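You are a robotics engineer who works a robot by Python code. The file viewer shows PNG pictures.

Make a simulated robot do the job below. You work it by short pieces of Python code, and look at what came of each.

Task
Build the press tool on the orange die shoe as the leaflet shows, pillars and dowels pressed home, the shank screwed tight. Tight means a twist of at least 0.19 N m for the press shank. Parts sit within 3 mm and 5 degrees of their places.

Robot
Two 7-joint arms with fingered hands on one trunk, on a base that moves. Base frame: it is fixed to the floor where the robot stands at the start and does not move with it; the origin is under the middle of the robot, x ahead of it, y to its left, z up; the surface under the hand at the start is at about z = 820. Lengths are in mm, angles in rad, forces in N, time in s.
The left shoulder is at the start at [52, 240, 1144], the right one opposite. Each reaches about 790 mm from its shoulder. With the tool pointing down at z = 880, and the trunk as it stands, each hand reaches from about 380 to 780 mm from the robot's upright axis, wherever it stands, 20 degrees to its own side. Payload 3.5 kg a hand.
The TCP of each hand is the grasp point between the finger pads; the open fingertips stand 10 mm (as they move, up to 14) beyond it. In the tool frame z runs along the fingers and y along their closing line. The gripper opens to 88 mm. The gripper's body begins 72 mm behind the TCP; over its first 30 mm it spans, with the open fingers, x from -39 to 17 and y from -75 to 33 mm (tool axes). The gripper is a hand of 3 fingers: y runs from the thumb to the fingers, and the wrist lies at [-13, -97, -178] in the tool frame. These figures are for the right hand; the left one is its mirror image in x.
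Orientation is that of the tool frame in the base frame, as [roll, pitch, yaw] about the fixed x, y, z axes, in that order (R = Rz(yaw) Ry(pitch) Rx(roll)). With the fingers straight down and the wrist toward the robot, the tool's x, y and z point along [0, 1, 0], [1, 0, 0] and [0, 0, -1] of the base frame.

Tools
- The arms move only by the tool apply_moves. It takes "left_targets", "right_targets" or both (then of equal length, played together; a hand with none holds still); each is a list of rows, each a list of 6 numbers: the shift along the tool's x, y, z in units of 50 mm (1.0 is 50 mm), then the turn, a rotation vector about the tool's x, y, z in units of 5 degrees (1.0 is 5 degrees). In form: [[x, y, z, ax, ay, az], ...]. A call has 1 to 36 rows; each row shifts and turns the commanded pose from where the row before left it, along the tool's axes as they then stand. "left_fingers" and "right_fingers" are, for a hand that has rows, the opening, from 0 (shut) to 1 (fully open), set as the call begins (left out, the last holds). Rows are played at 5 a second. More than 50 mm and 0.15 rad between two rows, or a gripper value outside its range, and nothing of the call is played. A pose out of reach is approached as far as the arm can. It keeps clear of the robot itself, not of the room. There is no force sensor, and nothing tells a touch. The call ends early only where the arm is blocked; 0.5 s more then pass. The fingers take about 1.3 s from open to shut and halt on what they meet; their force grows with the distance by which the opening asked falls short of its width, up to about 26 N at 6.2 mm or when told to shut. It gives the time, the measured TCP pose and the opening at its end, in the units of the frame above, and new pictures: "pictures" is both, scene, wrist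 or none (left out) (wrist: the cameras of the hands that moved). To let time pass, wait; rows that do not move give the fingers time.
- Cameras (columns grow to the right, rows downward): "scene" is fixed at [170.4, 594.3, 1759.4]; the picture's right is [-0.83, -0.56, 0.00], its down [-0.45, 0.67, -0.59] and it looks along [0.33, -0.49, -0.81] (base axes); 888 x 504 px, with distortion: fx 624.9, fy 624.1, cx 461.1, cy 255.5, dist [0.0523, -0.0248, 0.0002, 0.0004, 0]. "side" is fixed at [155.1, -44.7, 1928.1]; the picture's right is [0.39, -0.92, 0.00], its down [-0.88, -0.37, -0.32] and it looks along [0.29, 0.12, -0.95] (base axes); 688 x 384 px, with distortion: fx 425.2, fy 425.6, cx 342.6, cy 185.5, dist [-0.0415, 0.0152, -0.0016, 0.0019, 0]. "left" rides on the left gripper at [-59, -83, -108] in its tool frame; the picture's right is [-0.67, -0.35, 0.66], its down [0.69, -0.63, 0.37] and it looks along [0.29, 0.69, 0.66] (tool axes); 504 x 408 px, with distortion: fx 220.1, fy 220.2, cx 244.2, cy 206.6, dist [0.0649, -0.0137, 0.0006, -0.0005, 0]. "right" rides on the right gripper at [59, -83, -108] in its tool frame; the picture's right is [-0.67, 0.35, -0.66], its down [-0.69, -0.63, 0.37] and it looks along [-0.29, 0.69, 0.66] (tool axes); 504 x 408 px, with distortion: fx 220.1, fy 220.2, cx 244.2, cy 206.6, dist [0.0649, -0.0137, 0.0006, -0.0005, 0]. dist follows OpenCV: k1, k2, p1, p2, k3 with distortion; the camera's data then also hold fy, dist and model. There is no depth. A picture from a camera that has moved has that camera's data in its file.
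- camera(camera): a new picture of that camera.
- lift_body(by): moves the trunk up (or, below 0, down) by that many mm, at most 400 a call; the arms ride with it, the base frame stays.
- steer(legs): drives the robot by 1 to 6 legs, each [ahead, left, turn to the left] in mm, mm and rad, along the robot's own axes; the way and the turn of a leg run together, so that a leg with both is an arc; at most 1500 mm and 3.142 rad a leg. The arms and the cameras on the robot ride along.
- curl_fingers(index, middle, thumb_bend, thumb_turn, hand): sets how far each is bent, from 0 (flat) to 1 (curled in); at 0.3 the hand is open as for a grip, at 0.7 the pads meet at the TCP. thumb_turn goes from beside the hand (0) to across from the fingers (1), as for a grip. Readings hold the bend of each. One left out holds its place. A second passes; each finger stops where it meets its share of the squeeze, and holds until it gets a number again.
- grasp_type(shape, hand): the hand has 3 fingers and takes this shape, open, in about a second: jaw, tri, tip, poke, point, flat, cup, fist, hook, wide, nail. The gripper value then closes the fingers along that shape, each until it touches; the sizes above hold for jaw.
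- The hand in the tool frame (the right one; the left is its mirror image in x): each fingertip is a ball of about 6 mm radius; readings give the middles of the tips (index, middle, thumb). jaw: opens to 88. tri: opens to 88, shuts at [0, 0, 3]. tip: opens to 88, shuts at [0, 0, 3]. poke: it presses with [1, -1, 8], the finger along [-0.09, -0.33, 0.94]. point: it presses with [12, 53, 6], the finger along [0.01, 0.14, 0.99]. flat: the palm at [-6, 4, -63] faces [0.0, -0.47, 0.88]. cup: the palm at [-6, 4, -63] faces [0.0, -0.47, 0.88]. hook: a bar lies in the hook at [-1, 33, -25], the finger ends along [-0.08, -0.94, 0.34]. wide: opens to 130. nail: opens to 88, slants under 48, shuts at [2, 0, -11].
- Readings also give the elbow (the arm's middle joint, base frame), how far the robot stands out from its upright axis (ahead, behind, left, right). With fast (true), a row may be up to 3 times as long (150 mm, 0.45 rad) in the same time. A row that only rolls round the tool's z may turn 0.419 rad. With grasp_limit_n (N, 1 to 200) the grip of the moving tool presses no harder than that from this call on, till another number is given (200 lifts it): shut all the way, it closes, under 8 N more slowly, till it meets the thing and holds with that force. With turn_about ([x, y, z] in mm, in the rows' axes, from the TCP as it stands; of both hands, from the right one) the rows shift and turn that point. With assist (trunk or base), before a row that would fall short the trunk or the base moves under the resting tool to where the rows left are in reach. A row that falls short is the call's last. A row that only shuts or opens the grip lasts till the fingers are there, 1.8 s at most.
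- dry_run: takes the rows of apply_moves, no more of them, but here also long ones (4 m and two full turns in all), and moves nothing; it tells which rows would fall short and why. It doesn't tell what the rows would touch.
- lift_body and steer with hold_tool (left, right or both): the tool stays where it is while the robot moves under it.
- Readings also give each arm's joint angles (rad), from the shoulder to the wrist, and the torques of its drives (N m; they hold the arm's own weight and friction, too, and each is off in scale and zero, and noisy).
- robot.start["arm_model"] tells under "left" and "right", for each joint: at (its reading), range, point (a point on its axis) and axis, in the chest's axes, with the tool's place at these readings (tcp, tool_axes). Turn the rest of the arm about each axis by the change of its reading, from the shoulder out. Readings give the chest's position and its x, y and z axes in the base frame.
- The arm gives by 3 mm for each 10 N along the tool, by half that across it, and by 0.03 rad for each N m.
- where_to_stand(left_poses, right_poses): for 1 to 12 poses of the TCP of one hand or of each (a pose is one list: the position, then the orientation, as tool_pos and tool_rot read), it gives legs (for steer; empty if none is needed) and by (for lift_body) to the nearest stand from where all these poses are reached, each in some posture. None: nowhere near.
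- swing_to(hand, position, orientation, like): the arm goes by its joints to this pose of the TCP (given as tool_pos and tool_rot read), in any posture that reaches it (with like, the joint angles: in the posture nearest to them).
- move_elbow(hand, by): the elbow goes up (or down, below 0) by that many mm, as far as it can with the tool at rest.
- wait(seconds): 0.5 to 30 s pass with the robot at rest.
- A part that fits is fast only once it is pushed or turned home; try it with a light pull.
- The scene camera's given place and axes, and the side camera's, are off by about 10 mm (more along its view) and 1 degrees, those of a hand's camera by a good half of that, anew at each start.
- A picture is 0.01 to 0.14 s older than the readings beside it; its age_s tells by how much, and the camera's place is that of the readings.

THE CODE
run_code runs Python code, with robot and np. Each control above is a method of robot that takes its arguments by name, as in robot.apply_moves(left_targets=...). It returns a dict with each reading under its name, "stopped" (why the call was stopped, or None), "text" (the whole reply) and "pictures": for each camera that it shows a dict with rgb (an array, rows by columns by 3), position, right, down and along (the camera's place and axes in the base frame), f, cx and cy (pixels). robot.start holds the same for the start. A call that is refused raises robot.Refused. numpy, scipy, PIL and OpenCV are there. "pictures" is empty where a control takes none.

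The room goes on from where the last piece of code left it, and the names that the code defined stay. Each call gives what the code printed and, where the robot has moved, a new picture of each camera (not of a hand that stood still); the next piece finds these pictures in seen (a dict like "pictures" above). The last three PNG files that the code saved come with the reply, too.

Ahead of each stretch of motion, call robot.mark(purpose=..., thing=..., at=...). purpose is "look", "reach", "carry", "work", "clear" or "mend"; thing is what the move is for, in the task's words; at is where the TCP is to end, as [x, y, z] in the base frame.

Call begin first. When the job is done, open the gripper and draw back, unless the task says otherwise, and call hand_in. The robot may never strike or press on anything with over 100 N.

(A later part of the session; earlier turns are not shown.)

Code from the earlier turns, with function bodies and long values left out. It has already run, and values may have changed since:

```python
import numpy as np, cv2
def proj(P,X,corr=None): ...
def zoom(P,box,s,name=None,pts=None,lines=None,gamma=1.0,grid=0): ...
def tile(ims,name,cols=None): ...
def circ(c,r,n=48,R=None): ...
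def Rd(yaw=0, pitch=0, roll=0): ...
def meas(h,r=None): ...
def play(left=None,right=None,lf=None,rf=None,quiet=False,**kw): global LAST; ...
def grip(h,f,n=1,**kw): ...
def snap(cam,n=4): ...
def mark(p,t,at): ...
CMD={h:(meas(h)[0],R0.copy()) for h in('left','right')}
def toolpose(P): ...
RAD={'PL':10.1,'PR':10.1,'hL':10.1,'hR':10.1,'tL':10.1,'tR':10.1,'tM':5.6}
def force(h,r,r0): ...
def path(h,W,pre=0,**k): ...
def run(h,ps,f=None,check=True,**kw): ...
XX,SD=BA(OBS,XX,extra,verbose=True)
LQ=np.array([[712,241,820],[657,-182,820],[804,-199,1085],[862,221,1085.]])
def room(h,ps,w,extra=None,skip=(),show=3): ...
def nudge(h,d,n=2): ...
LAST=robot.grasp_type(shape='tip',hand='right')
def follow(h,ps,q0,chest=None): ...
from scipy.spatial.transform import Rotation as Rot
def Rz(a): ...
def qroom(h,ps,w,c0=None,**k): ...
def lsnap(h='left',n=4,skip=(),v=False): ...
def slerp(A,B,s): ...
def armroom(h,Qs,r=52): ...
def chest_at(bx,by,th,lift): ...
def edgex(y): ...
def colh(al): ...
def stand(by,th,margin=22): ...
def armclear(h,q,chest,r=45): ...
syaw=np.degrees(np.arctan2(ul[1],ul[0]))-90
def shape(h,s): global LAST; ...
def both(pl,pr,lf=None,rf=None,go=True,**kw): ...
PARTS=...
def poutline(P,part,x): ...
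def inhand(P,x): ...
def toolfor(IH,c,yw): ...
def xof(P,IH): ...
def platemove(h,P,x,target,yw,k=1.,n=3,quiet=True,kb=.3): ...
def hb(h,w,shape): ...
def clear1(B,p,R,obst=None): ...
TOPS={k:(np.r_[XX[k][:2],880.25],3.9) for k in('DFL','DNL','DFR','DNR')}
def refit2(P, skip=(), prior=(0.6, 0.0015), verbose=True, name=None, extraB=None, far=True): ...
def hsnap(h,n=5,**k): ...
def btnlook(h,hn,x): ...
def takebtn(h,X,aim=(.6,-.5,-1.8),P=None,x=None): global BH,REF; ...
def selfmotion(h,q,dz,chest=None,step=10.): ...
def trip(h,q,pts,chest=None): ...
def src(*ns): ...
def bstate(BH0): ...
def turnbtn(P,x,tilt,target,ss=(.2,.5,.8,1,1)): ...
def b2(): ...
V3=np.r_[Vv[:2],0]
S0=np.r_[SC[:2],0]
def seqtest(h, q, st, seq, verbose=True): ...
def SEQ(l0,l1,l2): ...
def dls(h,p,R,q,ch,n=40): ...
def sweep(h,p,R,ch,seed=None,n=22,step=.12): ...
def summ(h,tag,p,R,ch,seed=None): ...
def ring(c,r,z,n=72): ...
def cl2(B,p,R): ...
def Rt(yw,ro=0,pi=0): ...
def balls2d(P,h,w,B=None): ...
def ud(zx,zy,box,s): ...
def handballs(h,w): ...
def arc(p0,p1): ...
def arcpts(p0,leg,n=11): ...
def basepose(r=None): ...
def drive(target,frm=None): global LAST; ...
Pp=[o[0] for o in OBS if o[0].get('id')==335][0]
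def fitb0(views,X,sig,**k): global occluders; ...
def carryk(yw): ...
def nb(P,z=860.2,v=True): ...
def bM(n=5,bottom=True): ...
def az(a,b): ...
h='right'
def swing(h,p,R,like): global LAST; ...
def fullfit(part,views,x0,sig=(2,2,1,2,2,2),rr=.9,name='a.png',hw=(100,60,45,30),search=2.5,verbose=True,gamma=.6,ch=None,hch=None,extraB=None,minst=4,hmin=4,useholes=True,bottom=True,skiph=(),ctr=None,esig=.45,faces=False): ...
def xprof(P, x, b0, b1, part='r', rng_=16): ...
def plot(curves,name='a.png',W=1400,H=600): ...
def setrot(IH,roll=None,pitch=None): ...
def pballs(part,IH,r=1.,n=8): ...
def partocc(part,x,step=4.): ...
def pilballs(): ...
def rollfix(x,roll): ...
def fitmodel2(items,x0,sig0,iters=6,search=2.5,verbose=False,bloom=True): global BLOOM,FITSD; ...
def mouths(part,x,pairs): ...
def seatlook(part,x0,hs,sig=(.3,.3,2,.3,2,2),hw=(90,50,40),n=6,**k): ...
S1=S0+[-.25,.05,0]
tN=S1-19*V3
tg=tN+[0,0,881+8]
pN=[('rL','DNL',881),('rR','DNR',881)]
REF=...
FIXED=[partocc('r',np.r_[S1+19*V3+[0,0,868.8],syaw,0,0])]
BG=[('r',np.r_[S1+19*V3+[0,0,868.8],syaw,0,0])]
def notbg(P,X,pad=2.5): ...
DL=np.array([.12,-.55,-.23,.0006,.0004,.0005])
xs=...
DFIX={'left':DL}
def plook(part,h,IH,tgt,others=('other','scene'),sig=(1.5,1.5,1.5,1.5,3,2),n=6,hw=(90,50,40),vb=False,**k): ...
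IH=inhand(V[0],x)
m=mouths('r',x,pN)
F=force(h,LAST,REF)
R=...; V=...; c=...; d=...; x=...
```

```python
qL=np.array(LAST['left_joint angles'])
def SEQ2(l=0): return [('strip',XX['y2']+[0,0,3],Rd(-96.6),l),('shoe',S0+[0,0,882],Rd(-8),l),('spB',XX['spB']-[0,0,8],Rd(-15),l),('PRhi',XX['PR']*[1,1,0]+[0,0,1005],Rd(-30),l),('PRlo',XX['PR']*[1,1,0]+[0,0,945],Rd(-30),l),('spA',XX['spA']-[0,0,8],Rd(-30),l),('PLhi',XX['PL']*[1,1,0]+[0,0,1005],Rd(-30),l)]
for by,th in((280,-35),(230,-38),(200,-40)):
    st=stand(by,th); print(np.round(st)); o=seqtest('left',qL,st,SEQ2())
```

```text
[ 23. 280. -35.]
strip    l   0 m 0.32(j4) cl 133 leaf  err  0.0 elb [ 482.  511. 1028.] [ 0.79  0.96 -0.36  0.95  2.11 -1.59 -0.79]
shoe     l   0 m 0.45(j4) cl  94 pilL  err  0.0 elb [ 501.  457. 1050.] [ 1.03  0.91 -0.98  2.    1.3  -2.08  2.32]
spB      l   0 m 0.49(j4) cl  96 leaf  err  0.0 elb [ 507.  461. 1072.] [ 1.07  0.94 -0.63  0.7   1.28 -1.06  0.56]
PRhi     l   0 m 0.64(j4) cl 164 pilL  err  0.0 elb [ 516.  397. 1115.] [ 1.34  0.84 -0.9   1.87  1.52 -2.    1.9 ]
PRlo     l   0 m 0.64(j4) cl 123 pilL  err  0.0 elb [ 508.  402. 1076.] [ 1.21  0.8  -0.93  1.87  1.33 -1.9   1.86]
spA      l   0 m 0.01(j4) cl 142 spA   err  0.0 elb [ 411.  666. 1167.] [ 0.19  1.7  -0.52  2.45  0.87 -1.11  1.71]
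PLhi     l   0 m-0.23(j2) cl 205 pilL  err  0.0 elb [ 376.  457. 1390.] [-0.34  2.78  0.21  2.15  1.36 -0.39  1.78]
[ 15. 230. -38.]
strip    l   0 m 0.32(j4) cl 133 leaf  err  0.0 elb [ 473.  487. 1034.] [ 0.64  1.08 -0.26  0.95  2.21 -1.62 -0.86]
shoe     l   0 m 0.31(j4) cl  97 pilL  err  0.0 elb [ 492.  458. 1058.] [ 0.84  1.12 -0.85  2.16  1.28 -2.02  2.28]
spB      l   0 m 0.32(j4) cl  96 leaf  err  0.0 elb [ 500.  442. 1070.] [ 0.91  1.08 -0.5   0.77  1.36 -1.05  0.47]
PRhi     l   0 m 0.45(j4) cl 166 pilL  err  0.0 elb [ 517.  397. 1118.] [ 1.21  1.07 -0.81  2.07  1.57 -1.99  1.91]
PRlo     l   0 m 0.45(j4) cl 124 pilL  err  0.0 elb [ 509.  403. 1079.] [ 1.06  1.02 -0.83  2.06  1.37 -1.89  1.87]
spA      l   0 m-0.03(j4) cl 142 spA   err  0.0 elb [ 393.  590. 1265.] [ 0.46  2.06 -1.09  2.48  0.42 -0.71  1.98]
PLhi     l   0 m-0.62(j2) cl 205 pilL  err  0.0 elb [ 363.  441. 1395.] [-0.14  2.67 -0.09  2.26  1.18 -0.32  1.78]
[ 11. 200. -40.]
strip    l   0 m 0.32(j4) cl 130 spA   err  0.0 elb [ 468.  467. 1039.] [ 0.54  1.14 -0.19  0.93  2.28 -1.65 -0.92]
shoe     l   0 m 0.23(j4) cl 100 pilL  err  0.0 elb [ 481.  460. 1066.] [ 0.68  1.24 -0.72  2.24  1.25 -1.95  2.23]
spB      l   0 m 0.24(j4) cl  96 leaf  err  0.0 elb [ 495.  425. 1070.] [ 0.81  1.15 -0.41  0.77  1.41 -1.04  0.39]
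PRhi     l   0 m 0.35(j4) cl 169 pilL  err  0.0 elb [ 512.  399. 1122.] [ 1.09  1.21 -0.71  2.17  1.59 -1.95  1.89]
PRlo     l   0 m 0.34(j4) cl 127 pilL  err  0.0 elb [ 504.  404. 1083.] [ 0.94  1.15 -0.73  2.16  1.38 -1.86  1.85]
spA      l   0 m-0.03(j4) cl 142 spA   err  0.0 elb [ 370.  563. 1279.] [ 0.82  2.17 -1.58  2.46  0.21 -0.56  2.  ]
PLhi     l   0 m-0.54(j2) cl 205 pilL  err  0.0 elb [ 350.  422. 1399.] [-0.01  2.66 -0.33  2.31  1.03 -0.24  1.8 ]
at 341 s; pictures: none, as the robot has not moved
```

```python
GS=(19,260,-36); b0=basepose()
def prepose(pw,Rw,b1,b0=None):
    b0=basepose() if b0 is None else b0; dR=Rz(b0[2]-b1[2]); return np.r_[b0[:2],0]+dR@(np.array(pw,float)-np.r_[b1[:2],0]),dR@Rw
def sweepcheck(h,p,R,q,b1,B):
    b0=basepose(); out=[]
    for b in arcpts(b0,arc(b0,b1)):
        dR=Rz(b[2]-b0[2]); pw=np.r_[b[:2],0]+dR@(p-np.r_[b0[:2],0]); out.append((clear1(B,pw,dR@R)[0],armclear(h,q,chest_at(*b,0))[0],(edgex(b[1])-b[0])*.991-colh(b[2]+7.7)))
    print(h,'hand, arm, column room',np.min(out,0).round())
pe_r,Re_r=prepose([384,-10,972],Rd(17),GS); pe_l,Re_l=prepose([700,325,985],Rd(-92),GS); print(pe_r,pe_l)
c,R=CMD['right']; pr=path('right',[(c+[0,0,35],R,12),(np.array([520,140,970.]),Rd(2),40),(pe_r,Re_r)],v=38); room('right',pr,22,show=4); Qr=follow('right',pr,LAST['right_joint angles']); print(Qr[-1].round(2))
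pl=path('left',[(pe_l,Re_l)],v=25); Ql=follow('left',pl,LAST['left_joint angles']); print(Ql[-1].round(2),len(pl),len(pr))
sweepcheck('right',pe_r,Re_r,Qr[-1],GS,hb('right',22,'jaw')); sweepcheck('left',pe_l,Re_l,Ql[-1],GS,hb('left',22,'tip'))
mark('clear','guide rail',pe_r)
c,R=CMD['right']; play(right=[(c+[0,0,.5],R),(c+[0,0,1],R)],rf=.22)
V,x=seatlook('r',np.r_[tN+[0,0,868.8],syaw,0,0],('right','scene'),rr=.8,useholes=False)
```

```text
[462.41521064  54.87262357 972.        ] [507.88761478 513.14466118 985.        ]
room [('DFR', 25.3), ('DFL', 29.1), ('DNR', 31.9), ('pilR', 34.1)]
[ 1.39  0.82 -1.1   2.01  1.51 -1.31  0.95]
[ 0.73  1.34 -0.29  1.29  2.38 -1.69 -0.45] 9 13
right hand, arm, column room [ 48. 201.  15.]
left hand, arm, column room [111. 212.  15.]
right t 343.1 pos [534.3 149.4 872.5] meas-cmd [-1.8 -0.9  1.6] rot err deg [ 0.04  0.27 -0.11] w 19.5 tips [[5.0, 17.3, 4.0], [-10.0, 16.2, 3.6], [-0.4, -17.3, 3.5]]
   q [1.546, 0.232, -1.428, 1.381, 1.278, -1.756, 2.297] tau [14.33, 1.63, 5.97, 1.08, -0.43, -0.22, 0.05] elb [379.6, -131.2, 1105.1] chest [22.0, 49.0, 1149.6]
seat [ 0.18  0.25 -0.65 -0.05  0.04 -0.45] [0.26 0.18 0.43 0.28 0.52 1.88]
at 343 s; pictures: scene, right, side, a.png
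```

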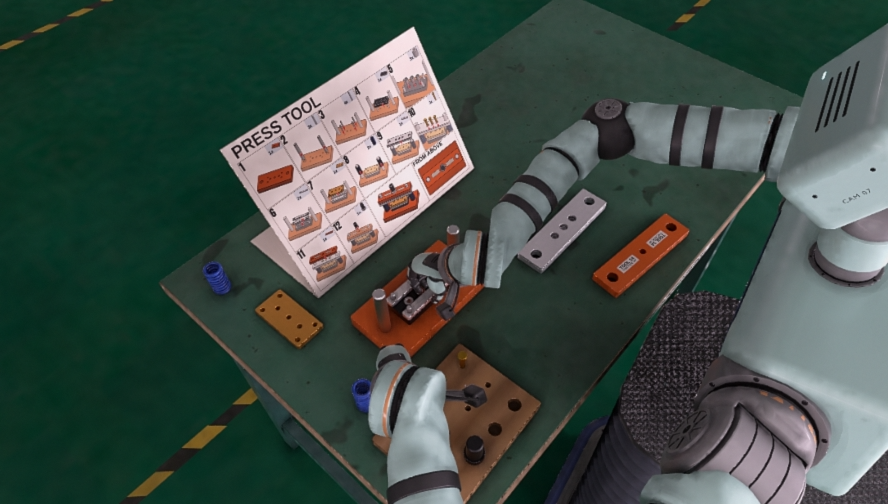

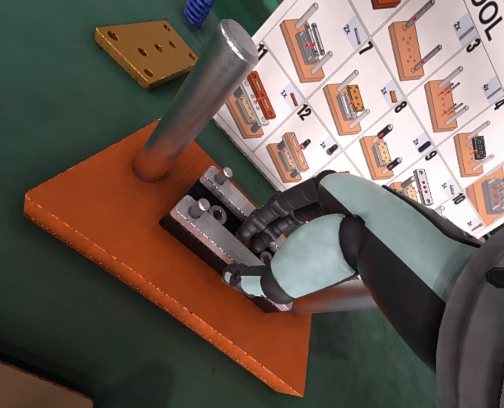

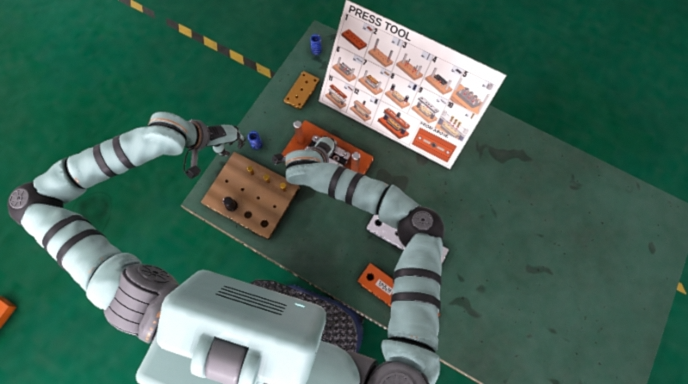

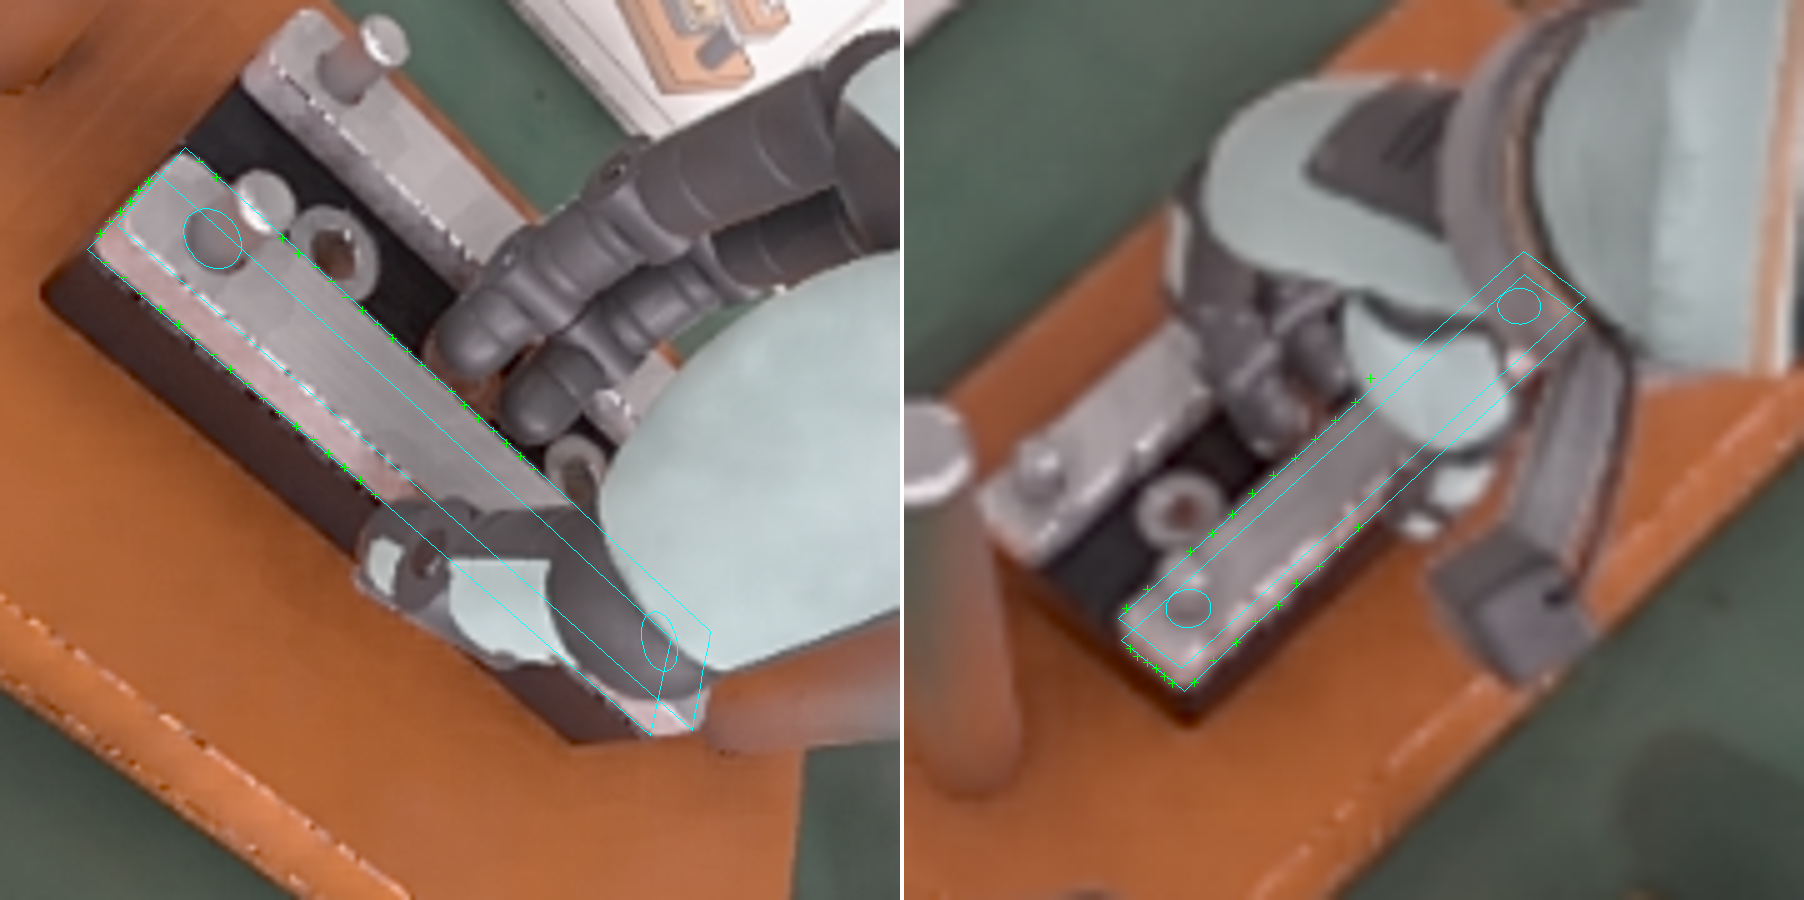

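```python
GS=(16,260,-36)
xN=np.r_[tN+[0,0,868.8],syaw,0,0]; FIXED.append(partocc('r',xN)); BG.append(('r',xN))
c,R=CMD['right']; pr=path('right',[(c+[0,0,35],R,12),(np.array([520,140,970.]),Rd(2),40),(pe_r,Re_r)],v=38)
pl=path('left',[(pe_l,Re_l)],v=19)
r=both(pl,pr)
if r and not r['stopped']:
    mark('reach','stripper plate',XX['y2']+[0,0,2]); r=drive(GS); shape('left','jaw')
```

```text
left t 346.8 pos [511.2 508.1 983.6] meas-cmd [ 3.3 -5.  -1.4] rot err deg [-0.19  0.21 -0.25] w 19.7 tips [[0.4, 17.0, 4.5], [6.9, -3.1, -38.8], [0.5, -17.0, 2.9]]
   q [0.728, 1.332, -0.29, 1.309, 2.375, -1.684, -0.429] tau [9.59, 11.02, 5.76, 0.92, 0.41, 0.33, 0.02] elb [182.2, 564.6, 1110.9] chest [22.3, 49.5, 1151.3]
right t 346.8 pos [460.8  54.3 973.9] meas-cmd [-1.6 -0.6  1.9] rot err deg [ 0.24  0.18 -0.22] w 19.1 tips [[5.0, 15.4, 3.6], [-10.0, 16.2, 3.6], [-0.4, -17.3, 3.5]]
   q [1.381, 0.833, -1.077, 2.028, 1.517, -1.328, 0.965] tau [12.8, 2.47, 6.38, 1.3, -0.25, 0.12, 0.07] elb [358.6, -315.0, 1125.1] chest [22.3, 49.5, 1151.3]
leg [-57.177 210.932  -0.657]
None t 349.1 base [ 11.5 259.6 -35.8]
left t 349.1 pos [694.  319.5 983.2] meas-cmd [-0.4 -6.  -1.4] rot err deg [-0.03  0.29 -0.25] w 19.7 tips [[0.4, 17.0, 4.5], [6.9, -3.1, -38.8], [0.5, -17.0, 2.9]]
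   q [0.733, 1.33, -0.293, 1.307, 2.374, -1.686, -0.428] tau [9.45, 11.19, 5.71, 0.64, 0.39, 0.27, 0.0] elb [463.9, 566.5, 1109.1] chest [28.1, 252.8, 1149.8]
right t 349.1 pos [378.7 -11.6 973.5] meas-cmd [-1.6  0.5  1.9] rot err deg [ 0.3  -0.   -0.22] w 19.1 tips [[5.0, 15.4, 3.6], [-10.0, 16.2, 3.6], [-0.4, -17.3, 3.5]]
   q [1.381, 0.834, -1.075, 2.025, 1.525, -1.326, 0.949] tau [13.07, 2.37, 6.2, 1.22, -0.28, 0.12, 0.06] elb [74.7, -238.4, 1124.0] chest [28.1, 252.8, 1149.8]
None jaw 78.8 [[-3.7, 46.9, 3.1], [9.4, 47.2, 4.0], [-0.1, -49.3, 1.5]]
at 350 s; pictures: scene, right, left, side
```

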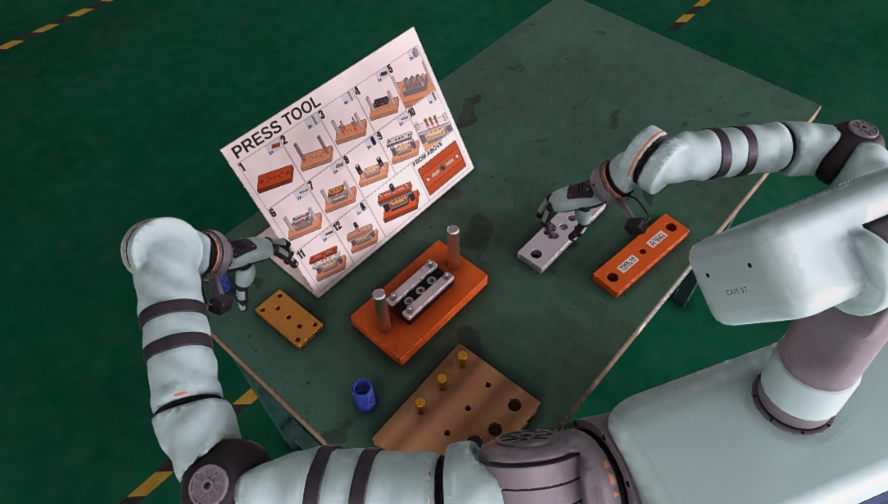

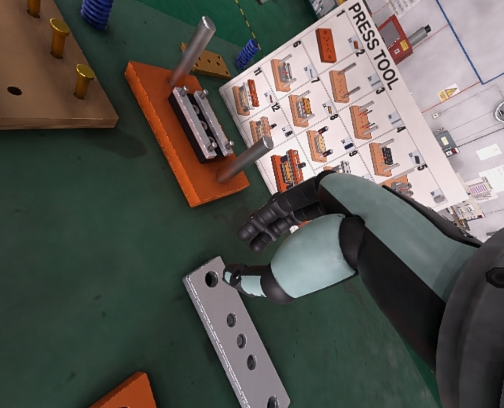

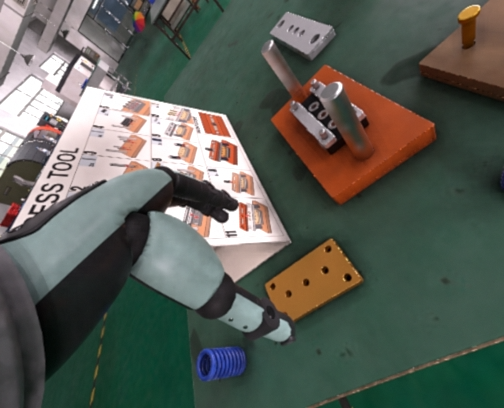

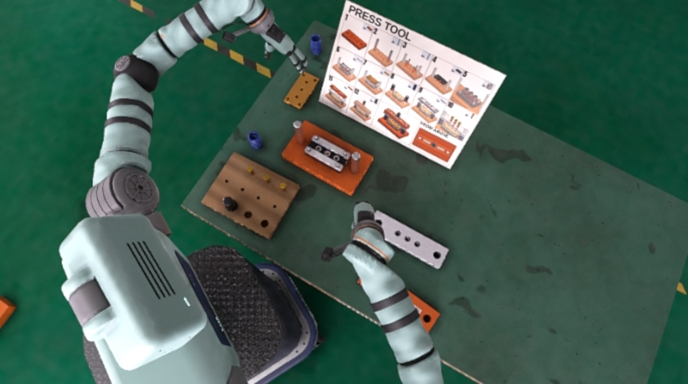

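```python
h='left'; P=lsnap('left',8,v=True); Ps=snap('scene',8); Pr=hsnap('right',8,extraB=np.concatenate(FIXED+[pilballs()])); DFIX={'right':Pr['d'].copy()}
PARTS['y']={'holes':{'yFL':(19,45,4.1),'yNL':(-19,45,4.1),'yFR':(19,-45,4.1),'yNR':(-19,-45,4.1),'y1':(0,28,4.15),'y2':(0,0,4.15),'y3':(0,-28,4.15)},'L':110,'W':56,'T':10}
xy_=np.r_[XX['y2'][:2],829.7,-96.6,0,0]
xy_=fullfit('y',[P,Ps,Pp],xy_,sig=(2,2,1,2,.05,.05),rr=.8,bottom=False,hw=(65,42,75),hmin=3)
ims=[]
for V_,w in((P,40),(Ps,25)):
    u=proj(V_,LQ[0]+[10,0,15]).round(); ims.append(zoom(V_,(u[0]-w,u[1]-w,u[0]+w,u[1]+w),450/w,lines=[proj(V_,LQ[[3,0,1]])],grid=10,gamma=.9))
tile(ims,'b.png')
```

```text
left 404 ['hL', 'hR', 'y1', 'y2', 'y3', 'yFR', 'yNL', 'yNR', 'h1', 'h2', 'h3']
refit left 404 11 [ 0.19 -0.53  0.63] [-0.06 -0.01 -0.02] rms px 0.12
refit2 right [ 0.05 -0.26 -0.74] [0.01 0.01 0.  ] ['hL', 'h1', 'h2', 'h3'] [('DFL', 0.5), ('DNL', 0.51), ('DFR', 0.39), ('DNR', 0.3), ('PL', 0.42), ('PR', 0.79)]
y fit [720.22 299.83 829.66 -96.4    0.01   0.  ] [('le', 108), ('sc', 97), ('le', 140)]
at 350 s; pictures: a.png, b.png
```

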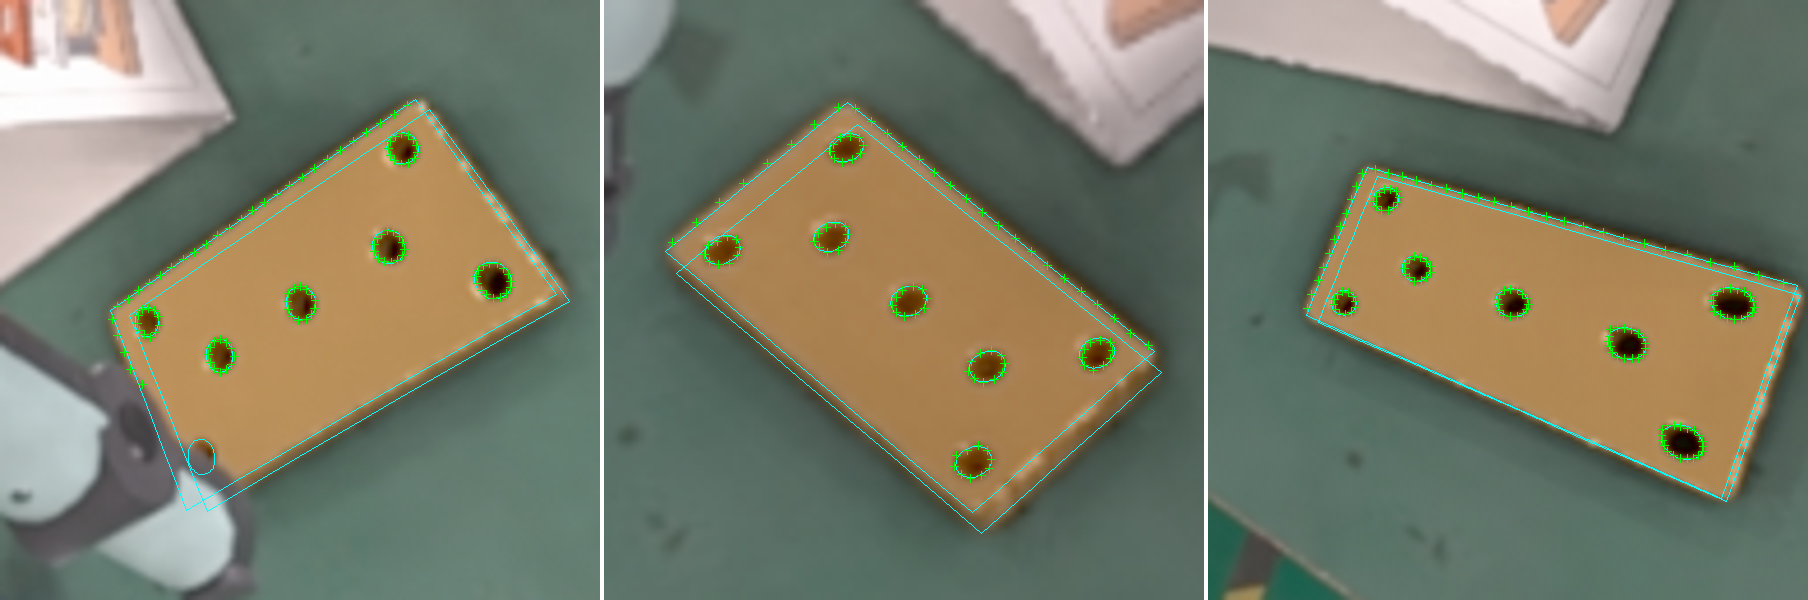

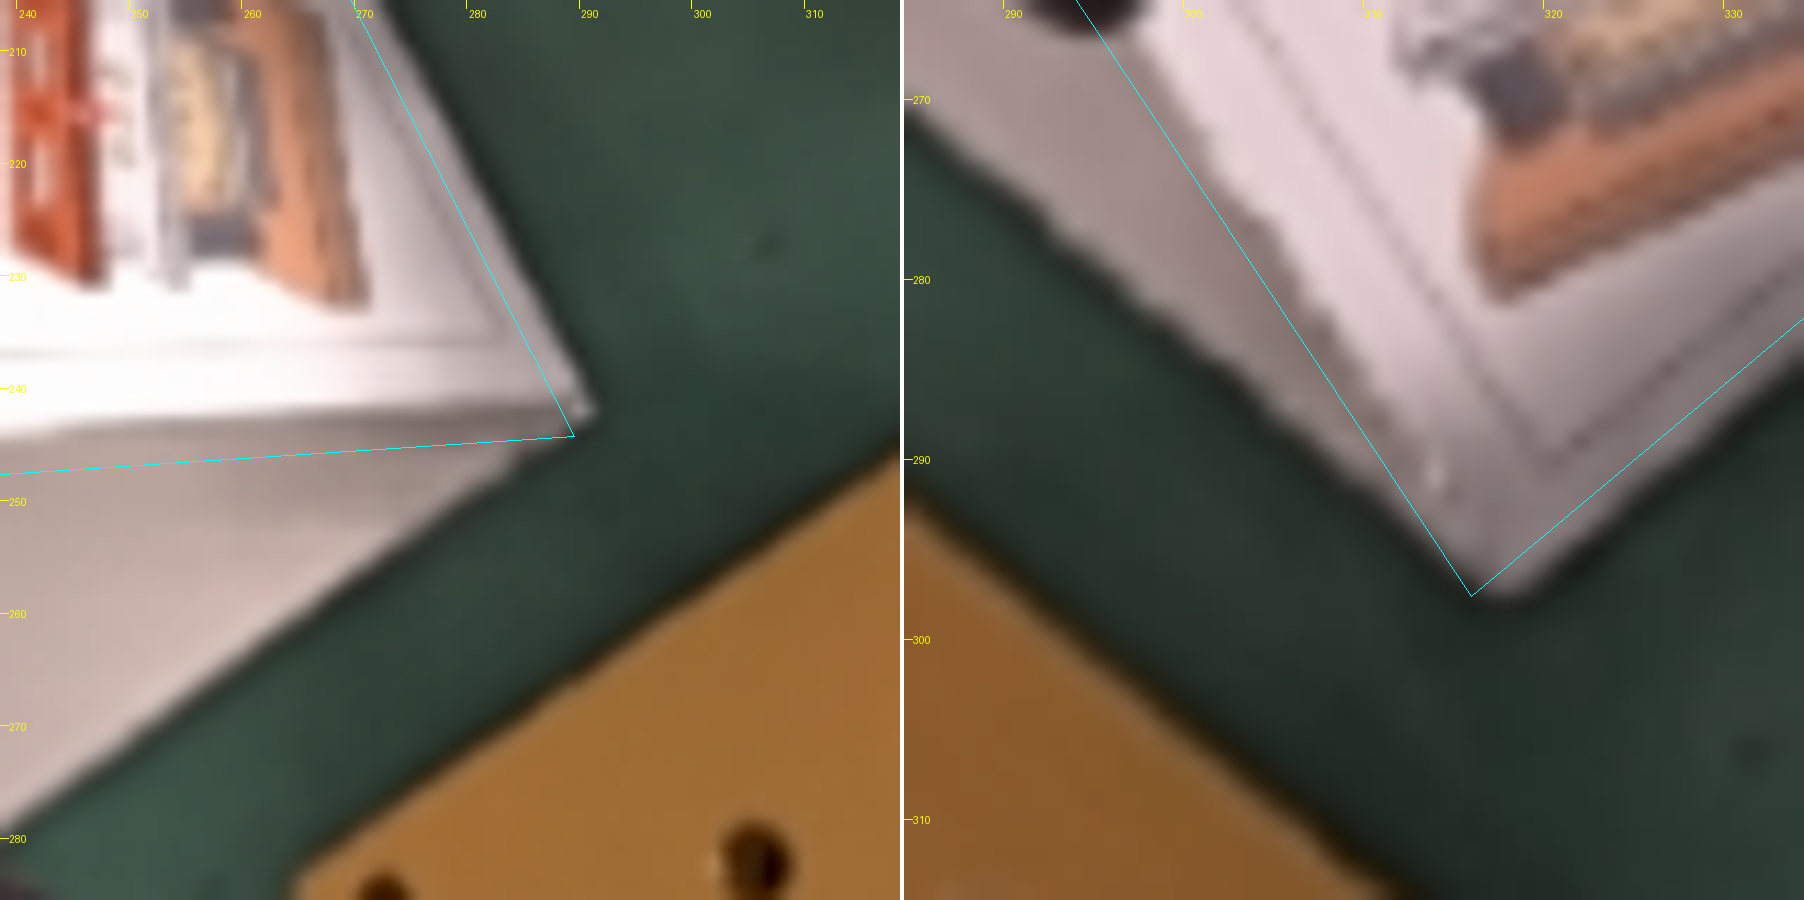

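```python
LQ=LQ.astype(float); LQ[0]=[708,238.5,820]; LQ[1]=[654,-182,820]; LQ[3]=[859,220,1085]
Ry=Rd(xy_[3]); g=np.r_[xy_[:2],830.6]-Ry@[1,0,0]; bias=np.array([-.4,-5,-1.]); hov=g+[0,0,17]-bias
c,R=CMD[h]; ps=path(h,[(hov+[-8,4,60],Ry,40),(hov,Ry)],v=36)
sv=CMD[h]; print(qroom(h,[(p+bias,R_) for p,R_ in ps]+[(g,Ry)],66)[1]); print(follow(h,ps,LAST['left_joint angles'])[-1].round(2))
r=run(h,ps,f=.75)
P=lsnap(h,5,v=True); t,Q=toolpose(P); print('in tool',(Q.T@(xy_[:3]-t)).round(2),np.degrees(Rot.from_matrix(Q@Ry.T).as_rotvec()).round(2))
```

```text
room [('leaflet', 7.2), ('spB', 105.6), ('pilL', 116.5)]
[ 0.76  1.03 -0.34  0.95  2.18 -1.62 -0.8 ]
left t 352.7 pos [721.8 300.8 850.4] meas-cmd [ 2.2 -4.1  1.8] rot err deg [-0.01  0.17 -0.3 ] w 67.3 tips [[-5.3, 38.7, 4.7], [9.7, 38.5, 3.3], [-0.8, -38.7, 2.9]]
   q [0.77, 1.03, -0.34, 0.953, 2.178, -1.63, -0.789] tau [11.68, 9.81, 4.17, 1.99, 0.45, 0.25, 0.04] elb [476.0, 506.5, 1043.5] chest [28.0, 254.1, 1149.7]
left 407 ['y2', 'y3', 'yNL', 'yNR']
refit left 407 4 [0.26 1.22 0.1 ] [-0.03  0.03  0.01] rms px 0.13
in tool [ 0.61  0.81 20.31] [-0.16  0.12 -0.27]
at 353 s; pictures: scene, left, side
```

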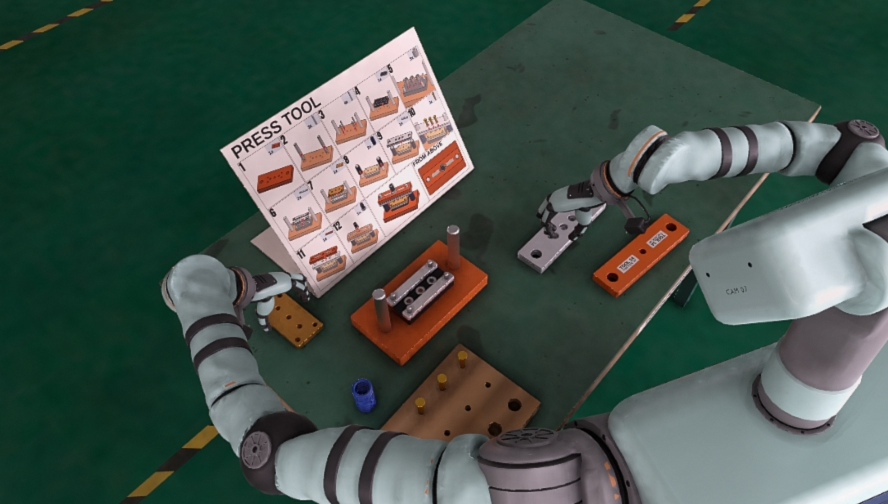

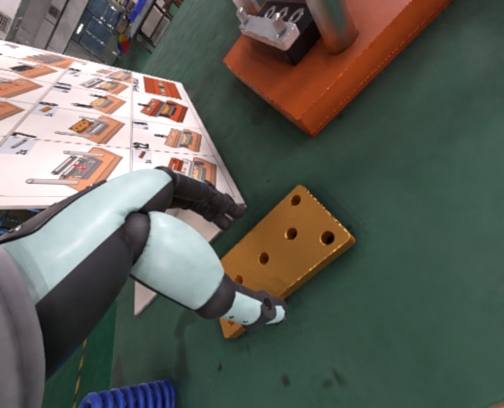

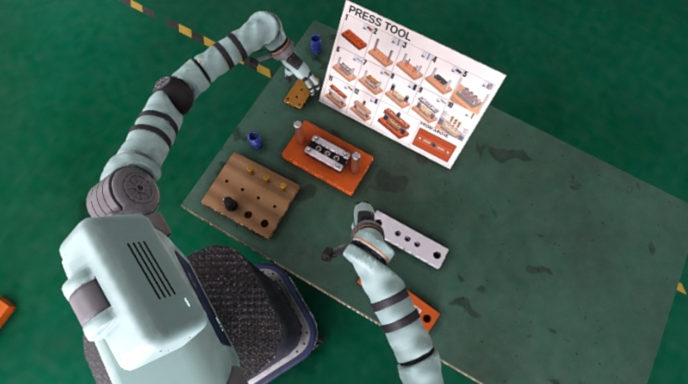

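```python
c,R=CMD[h]; d=Q@(Q.T@(xy_[:3]-t)-np.array([1,.5,1.0])); REF=LAST; print(d)
run(h,[(c+d*np.array([min(1,s*1.8),min(1,s*1.8),s]),R) for s in(.25,.6,.88,1,1)],quiet=True)
P=lsnap(h,4); t,Q=toolpose(P); tt=Q.T@(xy_[:3]-t); F=force(h,LAST,REF); print('in tool',tt.round(2),'F',F,t)
if tt[2]>2.0 and F[2]<2.5: nudge(h,[0,0,-(tt[2]-1.0)]); print(force(h,LAST,REF),meas(h)[0])
grip(h,0,4,grasp_limit_n=20)
for k in('y1','y2','y3','yFL','yFR','yNL','yNR'): RAD.pop(k,None)
mark('carry','stripper plate',S0+[0,0,880])
c,R=CMD[h]; r=play(left=[(c+[0,.5,4],R),(c+[-1,2,10],R),(c+[-2,4,16],R)])
P=lsnap(h,6); Ps=snap('scene',6); tp=LAST['left_fingertips']; yc=((tp[0][1]+tp[1][1])/2+tp[2][1])/2
IH=(np.array([tt[0],yc,1.2]),Rd(0).T)
x1=fullfit('y',[P,Ps],xof(P,IH),sig=(1.5,1.5,1.5,3,3,3),rr=.8,search=3.5,hw=(100,42),hmin=3); IH=inhand(P,x1); print(IH[0].round(2),np.degrees(Rot.from_matrix(Rd(0)@IH[1]).as_rotvec()).round(2))
```

```text
[ -0.46649304  -0.32053776 -19.31288774]
in tool [ 1.83 -1.51 -0.37] F [ 0.  -0.8  2.2] [718.21908693 298.54749741 829.29727278]
left t 355.2 pos [718.5 298.5 829.1] meas-cmd [-0.7 -6.1 -0.2] rot err deg [-0.25  0.09 -0.41] w 55.2 tips [[-5.6, 31.2, 3.7], [9.0, 31.3, 3.3], [0.6, -37.1, 3.0]]
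   q [0.757, 0.995, -0.339, 0.916, 2.152, -1.6, -0.838] tau [9.25, 10.01, 3.22, 1.6, -0.16, -0.01, -0.03] elb [473.3, 500.7, 1034.3] chest [26.0, 253.3, 1150.0]
left t 356.2 pos [717.4 306.  844.9] meas-cmd [ 0.2 -2.6 -0.4] rot err deg [-0.02  0.12 -0.3 ] w 48.7 tips [[-4.1, 28.9, 2.0], [10.0, 29.1, 3.7], [-0.6, -33.8, 3.3]]
   q [0.738, 1.037, -0.328, 0.981, 2.175, -1.618, -0.792] tau [13.87, 11.08, 5.87, 2.51, 0.96, 0.49, 0.04] elb [470.4, 511.9, 1034.9] chest [27.3, 253.5, 1150.6]
y fit [719.11 307.7  843.17 -95.8   -0.05   2.26] [('le', 163), ('sc', 76)]
[ 2.09 -2.41  1.16] [-2.1  -0.23  0.9 ]
at 356 s; pictures: scene, left, side, a.png
```

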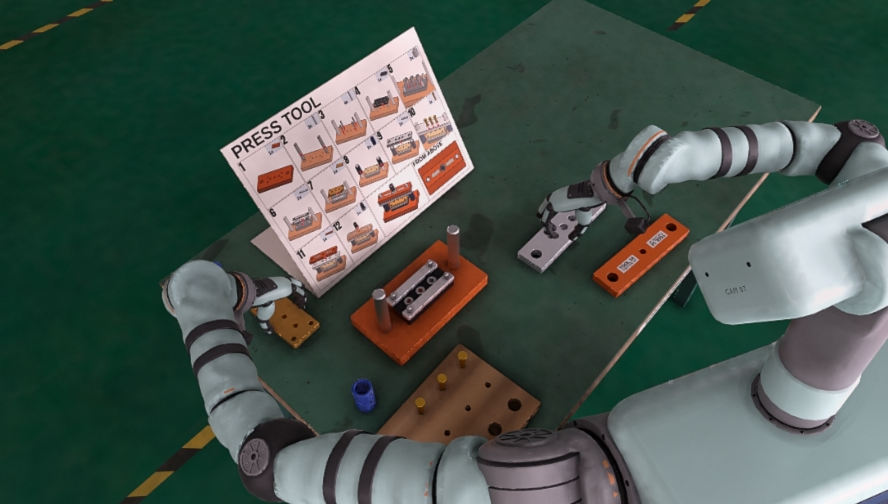

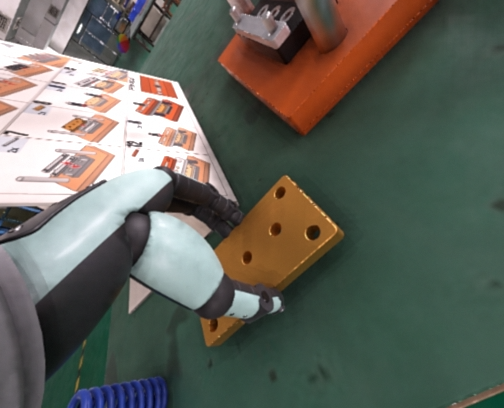

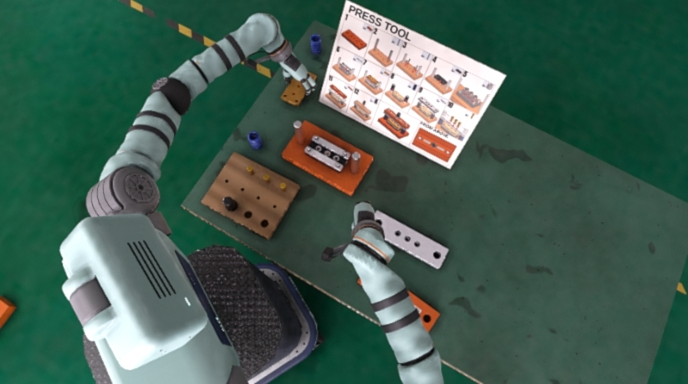

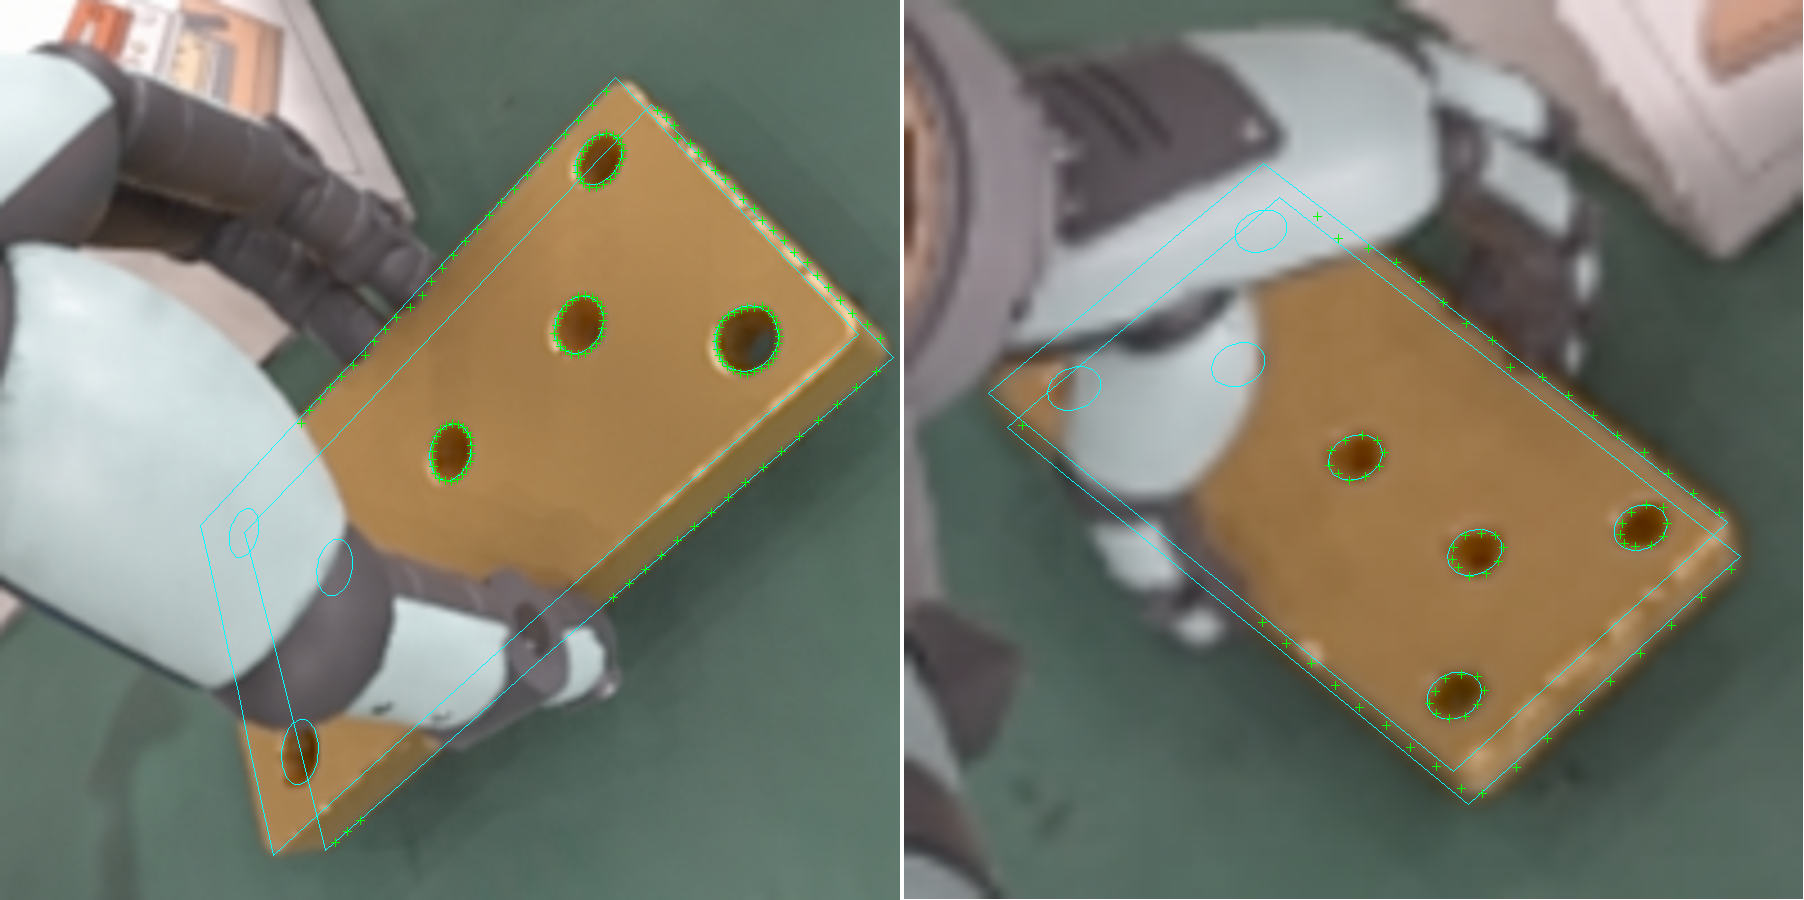

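```python
PARTS['y']['L']=111.6; PARTS['r']['L']=111.6
tg=S1+[0,0,881+10]; ce,Re=toolfor(IH,tg+[0,0,6],syaw); ce=ce-np.array([0,-2.5,0]); c,R=CMD[h]
W=[(c+[-22,14,70],Rz(8)@R,45),(np.array([625,255,1010.]),slerp(R,Re,.6),60),(np.r_[ce[:2]+[3,5],995.],Re,35),(ce+[0,0,30],Re,18),(ce,Re)]
ps=path(h,W,v=36); print(len(ps)); v=room(h,ps,56,extra=pballs('y',IH),show=8); Qs=follow(h,ps,LAST['left_joint angles']); print(Qs[-1].round(2)); armroom(h,Qs)
pY=[('yFL','DFL',881),('yNL','DNL',881),('yFR','DFR',881),('yNR','DNR',881)]
if v>3:
    r=run(h,ps); REF=LAST
    V,x=plook('y',h,IH,tg,sig=(1.5,1.5,1.5,2,3,2),n=8,rr=.8,hmin=3,hw=(105,55,42),vb=True); print(mouths('y',x,pY),LAST['left_fingertips'])
```

```text
20
room [('DNL', 5.0), ('DNR', 5.0), ('DFL', 5.2), ('DFR', 5.2), ('pilL', 13.3), ('pilR', 20.6), ('leaflet', 23.9), ('spB', 70.9)]
[ 1.07  1.02 -1.    2.04  1.36 -2.06  2.29]
forearm room [('pilL', 102), ('pilR', 126), ('spA', 145)] elbow end [ 500.  453. 1077.]
left t 360.7 pos [553.1 143.3 897. ] meas-cmd [-0.4 -4.  -1.1] rot err deg [-0.18  0.57 -0.61] w 48.5 tips [[-4.8, 28.7, 2.8], [8.8, 29.0, 3.2], [-0.6, -33.8, 3.3]]
   q [1.093, 1.025, -1.028, 2.044, 1.368, -2.033, 2.295] tau [14.03, 5.81, 7.59, 1.43, -0.76, -0.28, 0.03] elb [503.4, 454.3, 1081.6] chest [28.0, 252.4, 1149.8]
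refit2 left [-0.16  0.4  -1.22] [-0.02 -0.05  0.1 ] [] [('PL', 0.53), ('PR', 0.32)]
refit2 right [-0.32 -0.07 -0.55] [ 0.01 -0.03  0.04] ['hL', 'h1', 'h2', 'h3'] [('PL', 0.51), ('PR', 0.64)]
d [-0.16  0.4  -1.22] rigid [-1.15 -1.18  5.98 -0.7  -0.06  0.43]
   fit   [-1.66 -1.1   6.03 -0.89 -0.75  0.95] F [0. 0. 0.]
{'yFL': [-1.37, -1.51, 5.06], 'yNL': [-1.4, -1.02, 5.61], 'yFR': [-2.76, -1.33, 6.46], 'yNR': [-2.78, -0.85, 7.0]} [[-4.8, 28.7, 2.8], [8.8, 29.0, 3.2], [-0.6, -33.8, 3.3]]
at 361 s; pictures: scene, left, side, a.png
```

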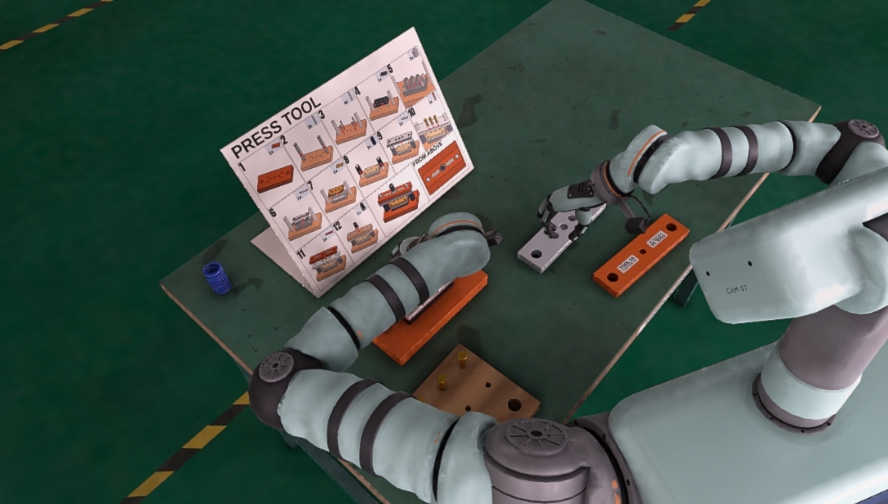

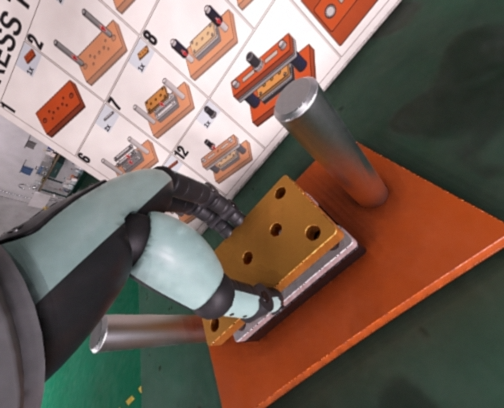

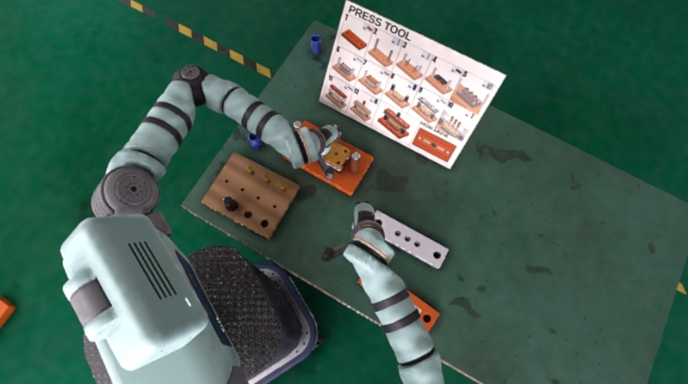

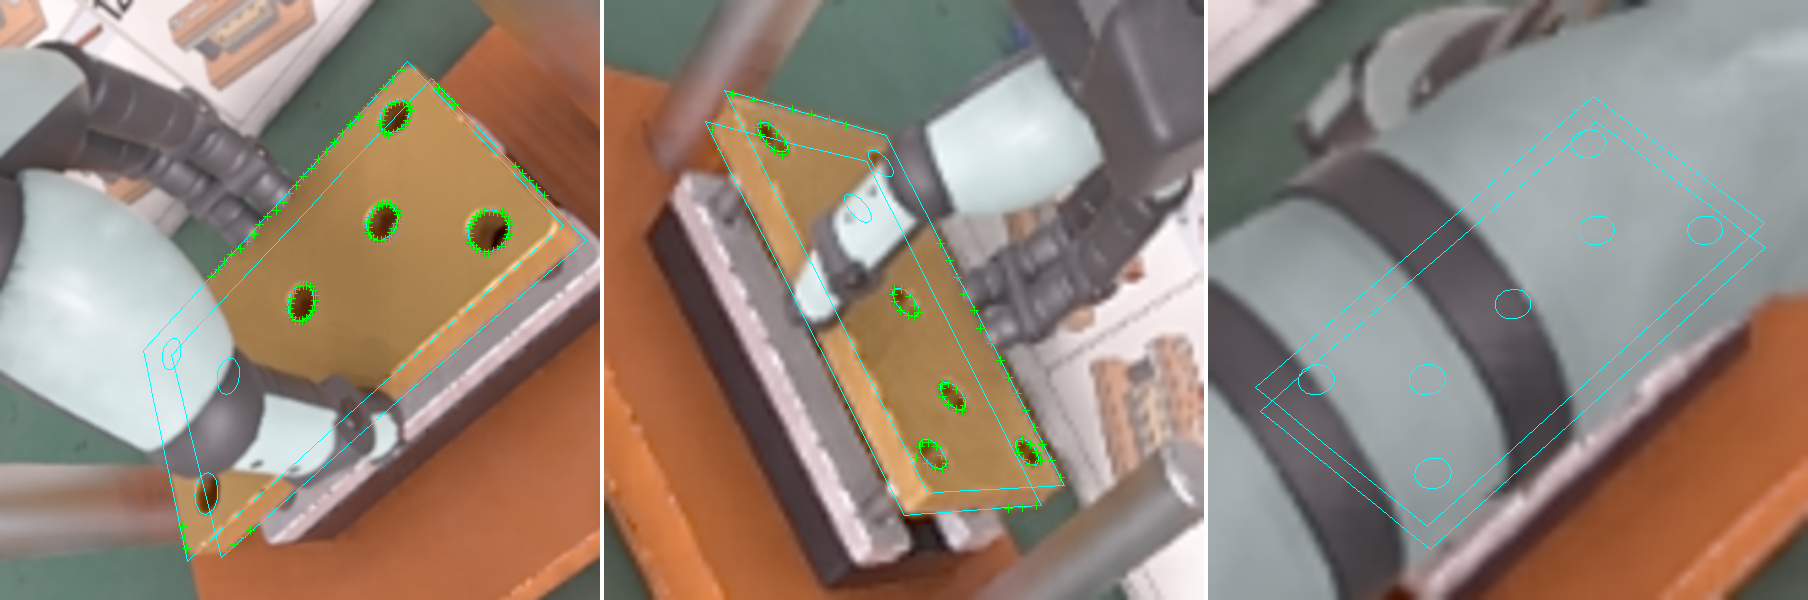

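```python
IH=inhand(V[0],x)
platemove(h,V[0],x,tg+[0,0,1.6],syaw,k=1.,n=3)
V,x=plook('y',h,IH,tg,others=('other','side'),sig=(1.,1.,.7,1.5,1.5,1),n=8,rr=.8,hmin=3,hw=(105,55,28)); print(mouths('y',x,pY),LAST['left_fingertips'])
xk=np.r_[S1[:2],860.7,syaw,0,0]
ims=[]
for P_,w in((V[0],120),(V[1],60)):
    u=proj(P_,xk[:3]-20*V3).round(); ims.append(zoom(P_,(u[0]-w,u[1]-w,u[0]+w,u[1]+w),450/w,lines=poutline(P_,'k',xk)[-2:]+poutline(P_,'r',xN)+[proj(P_,circ(*TOPS[k])) for k in('PL','PR')],gamma=.6))
tile(ims,'b.png')
```

```text
d [-0.12 -0.38 -1.46] rigid [-0.65 -0.13  2.03  0.43 -0.17  0.02]
   fit   [-0.83 -0.26  2.27  0.38 -0.25  0.16] F [-0.4  0.1  0.5]
{'yFL': [-1.31, -0.02, 2.01], 'yNL': [-1.47, -0.37, 2.1], 'yFR': [-0.74, -0.14, 2.44], 'yNR': [-0.88, -0.5, 2.53]} [[-4.8, 28.7, 2.8], [8.8, 29.0, 3.2], [-0.6, -33.8, 3.3]]
at 362 s; pictures: scene, left, side, a.png, b.png
```

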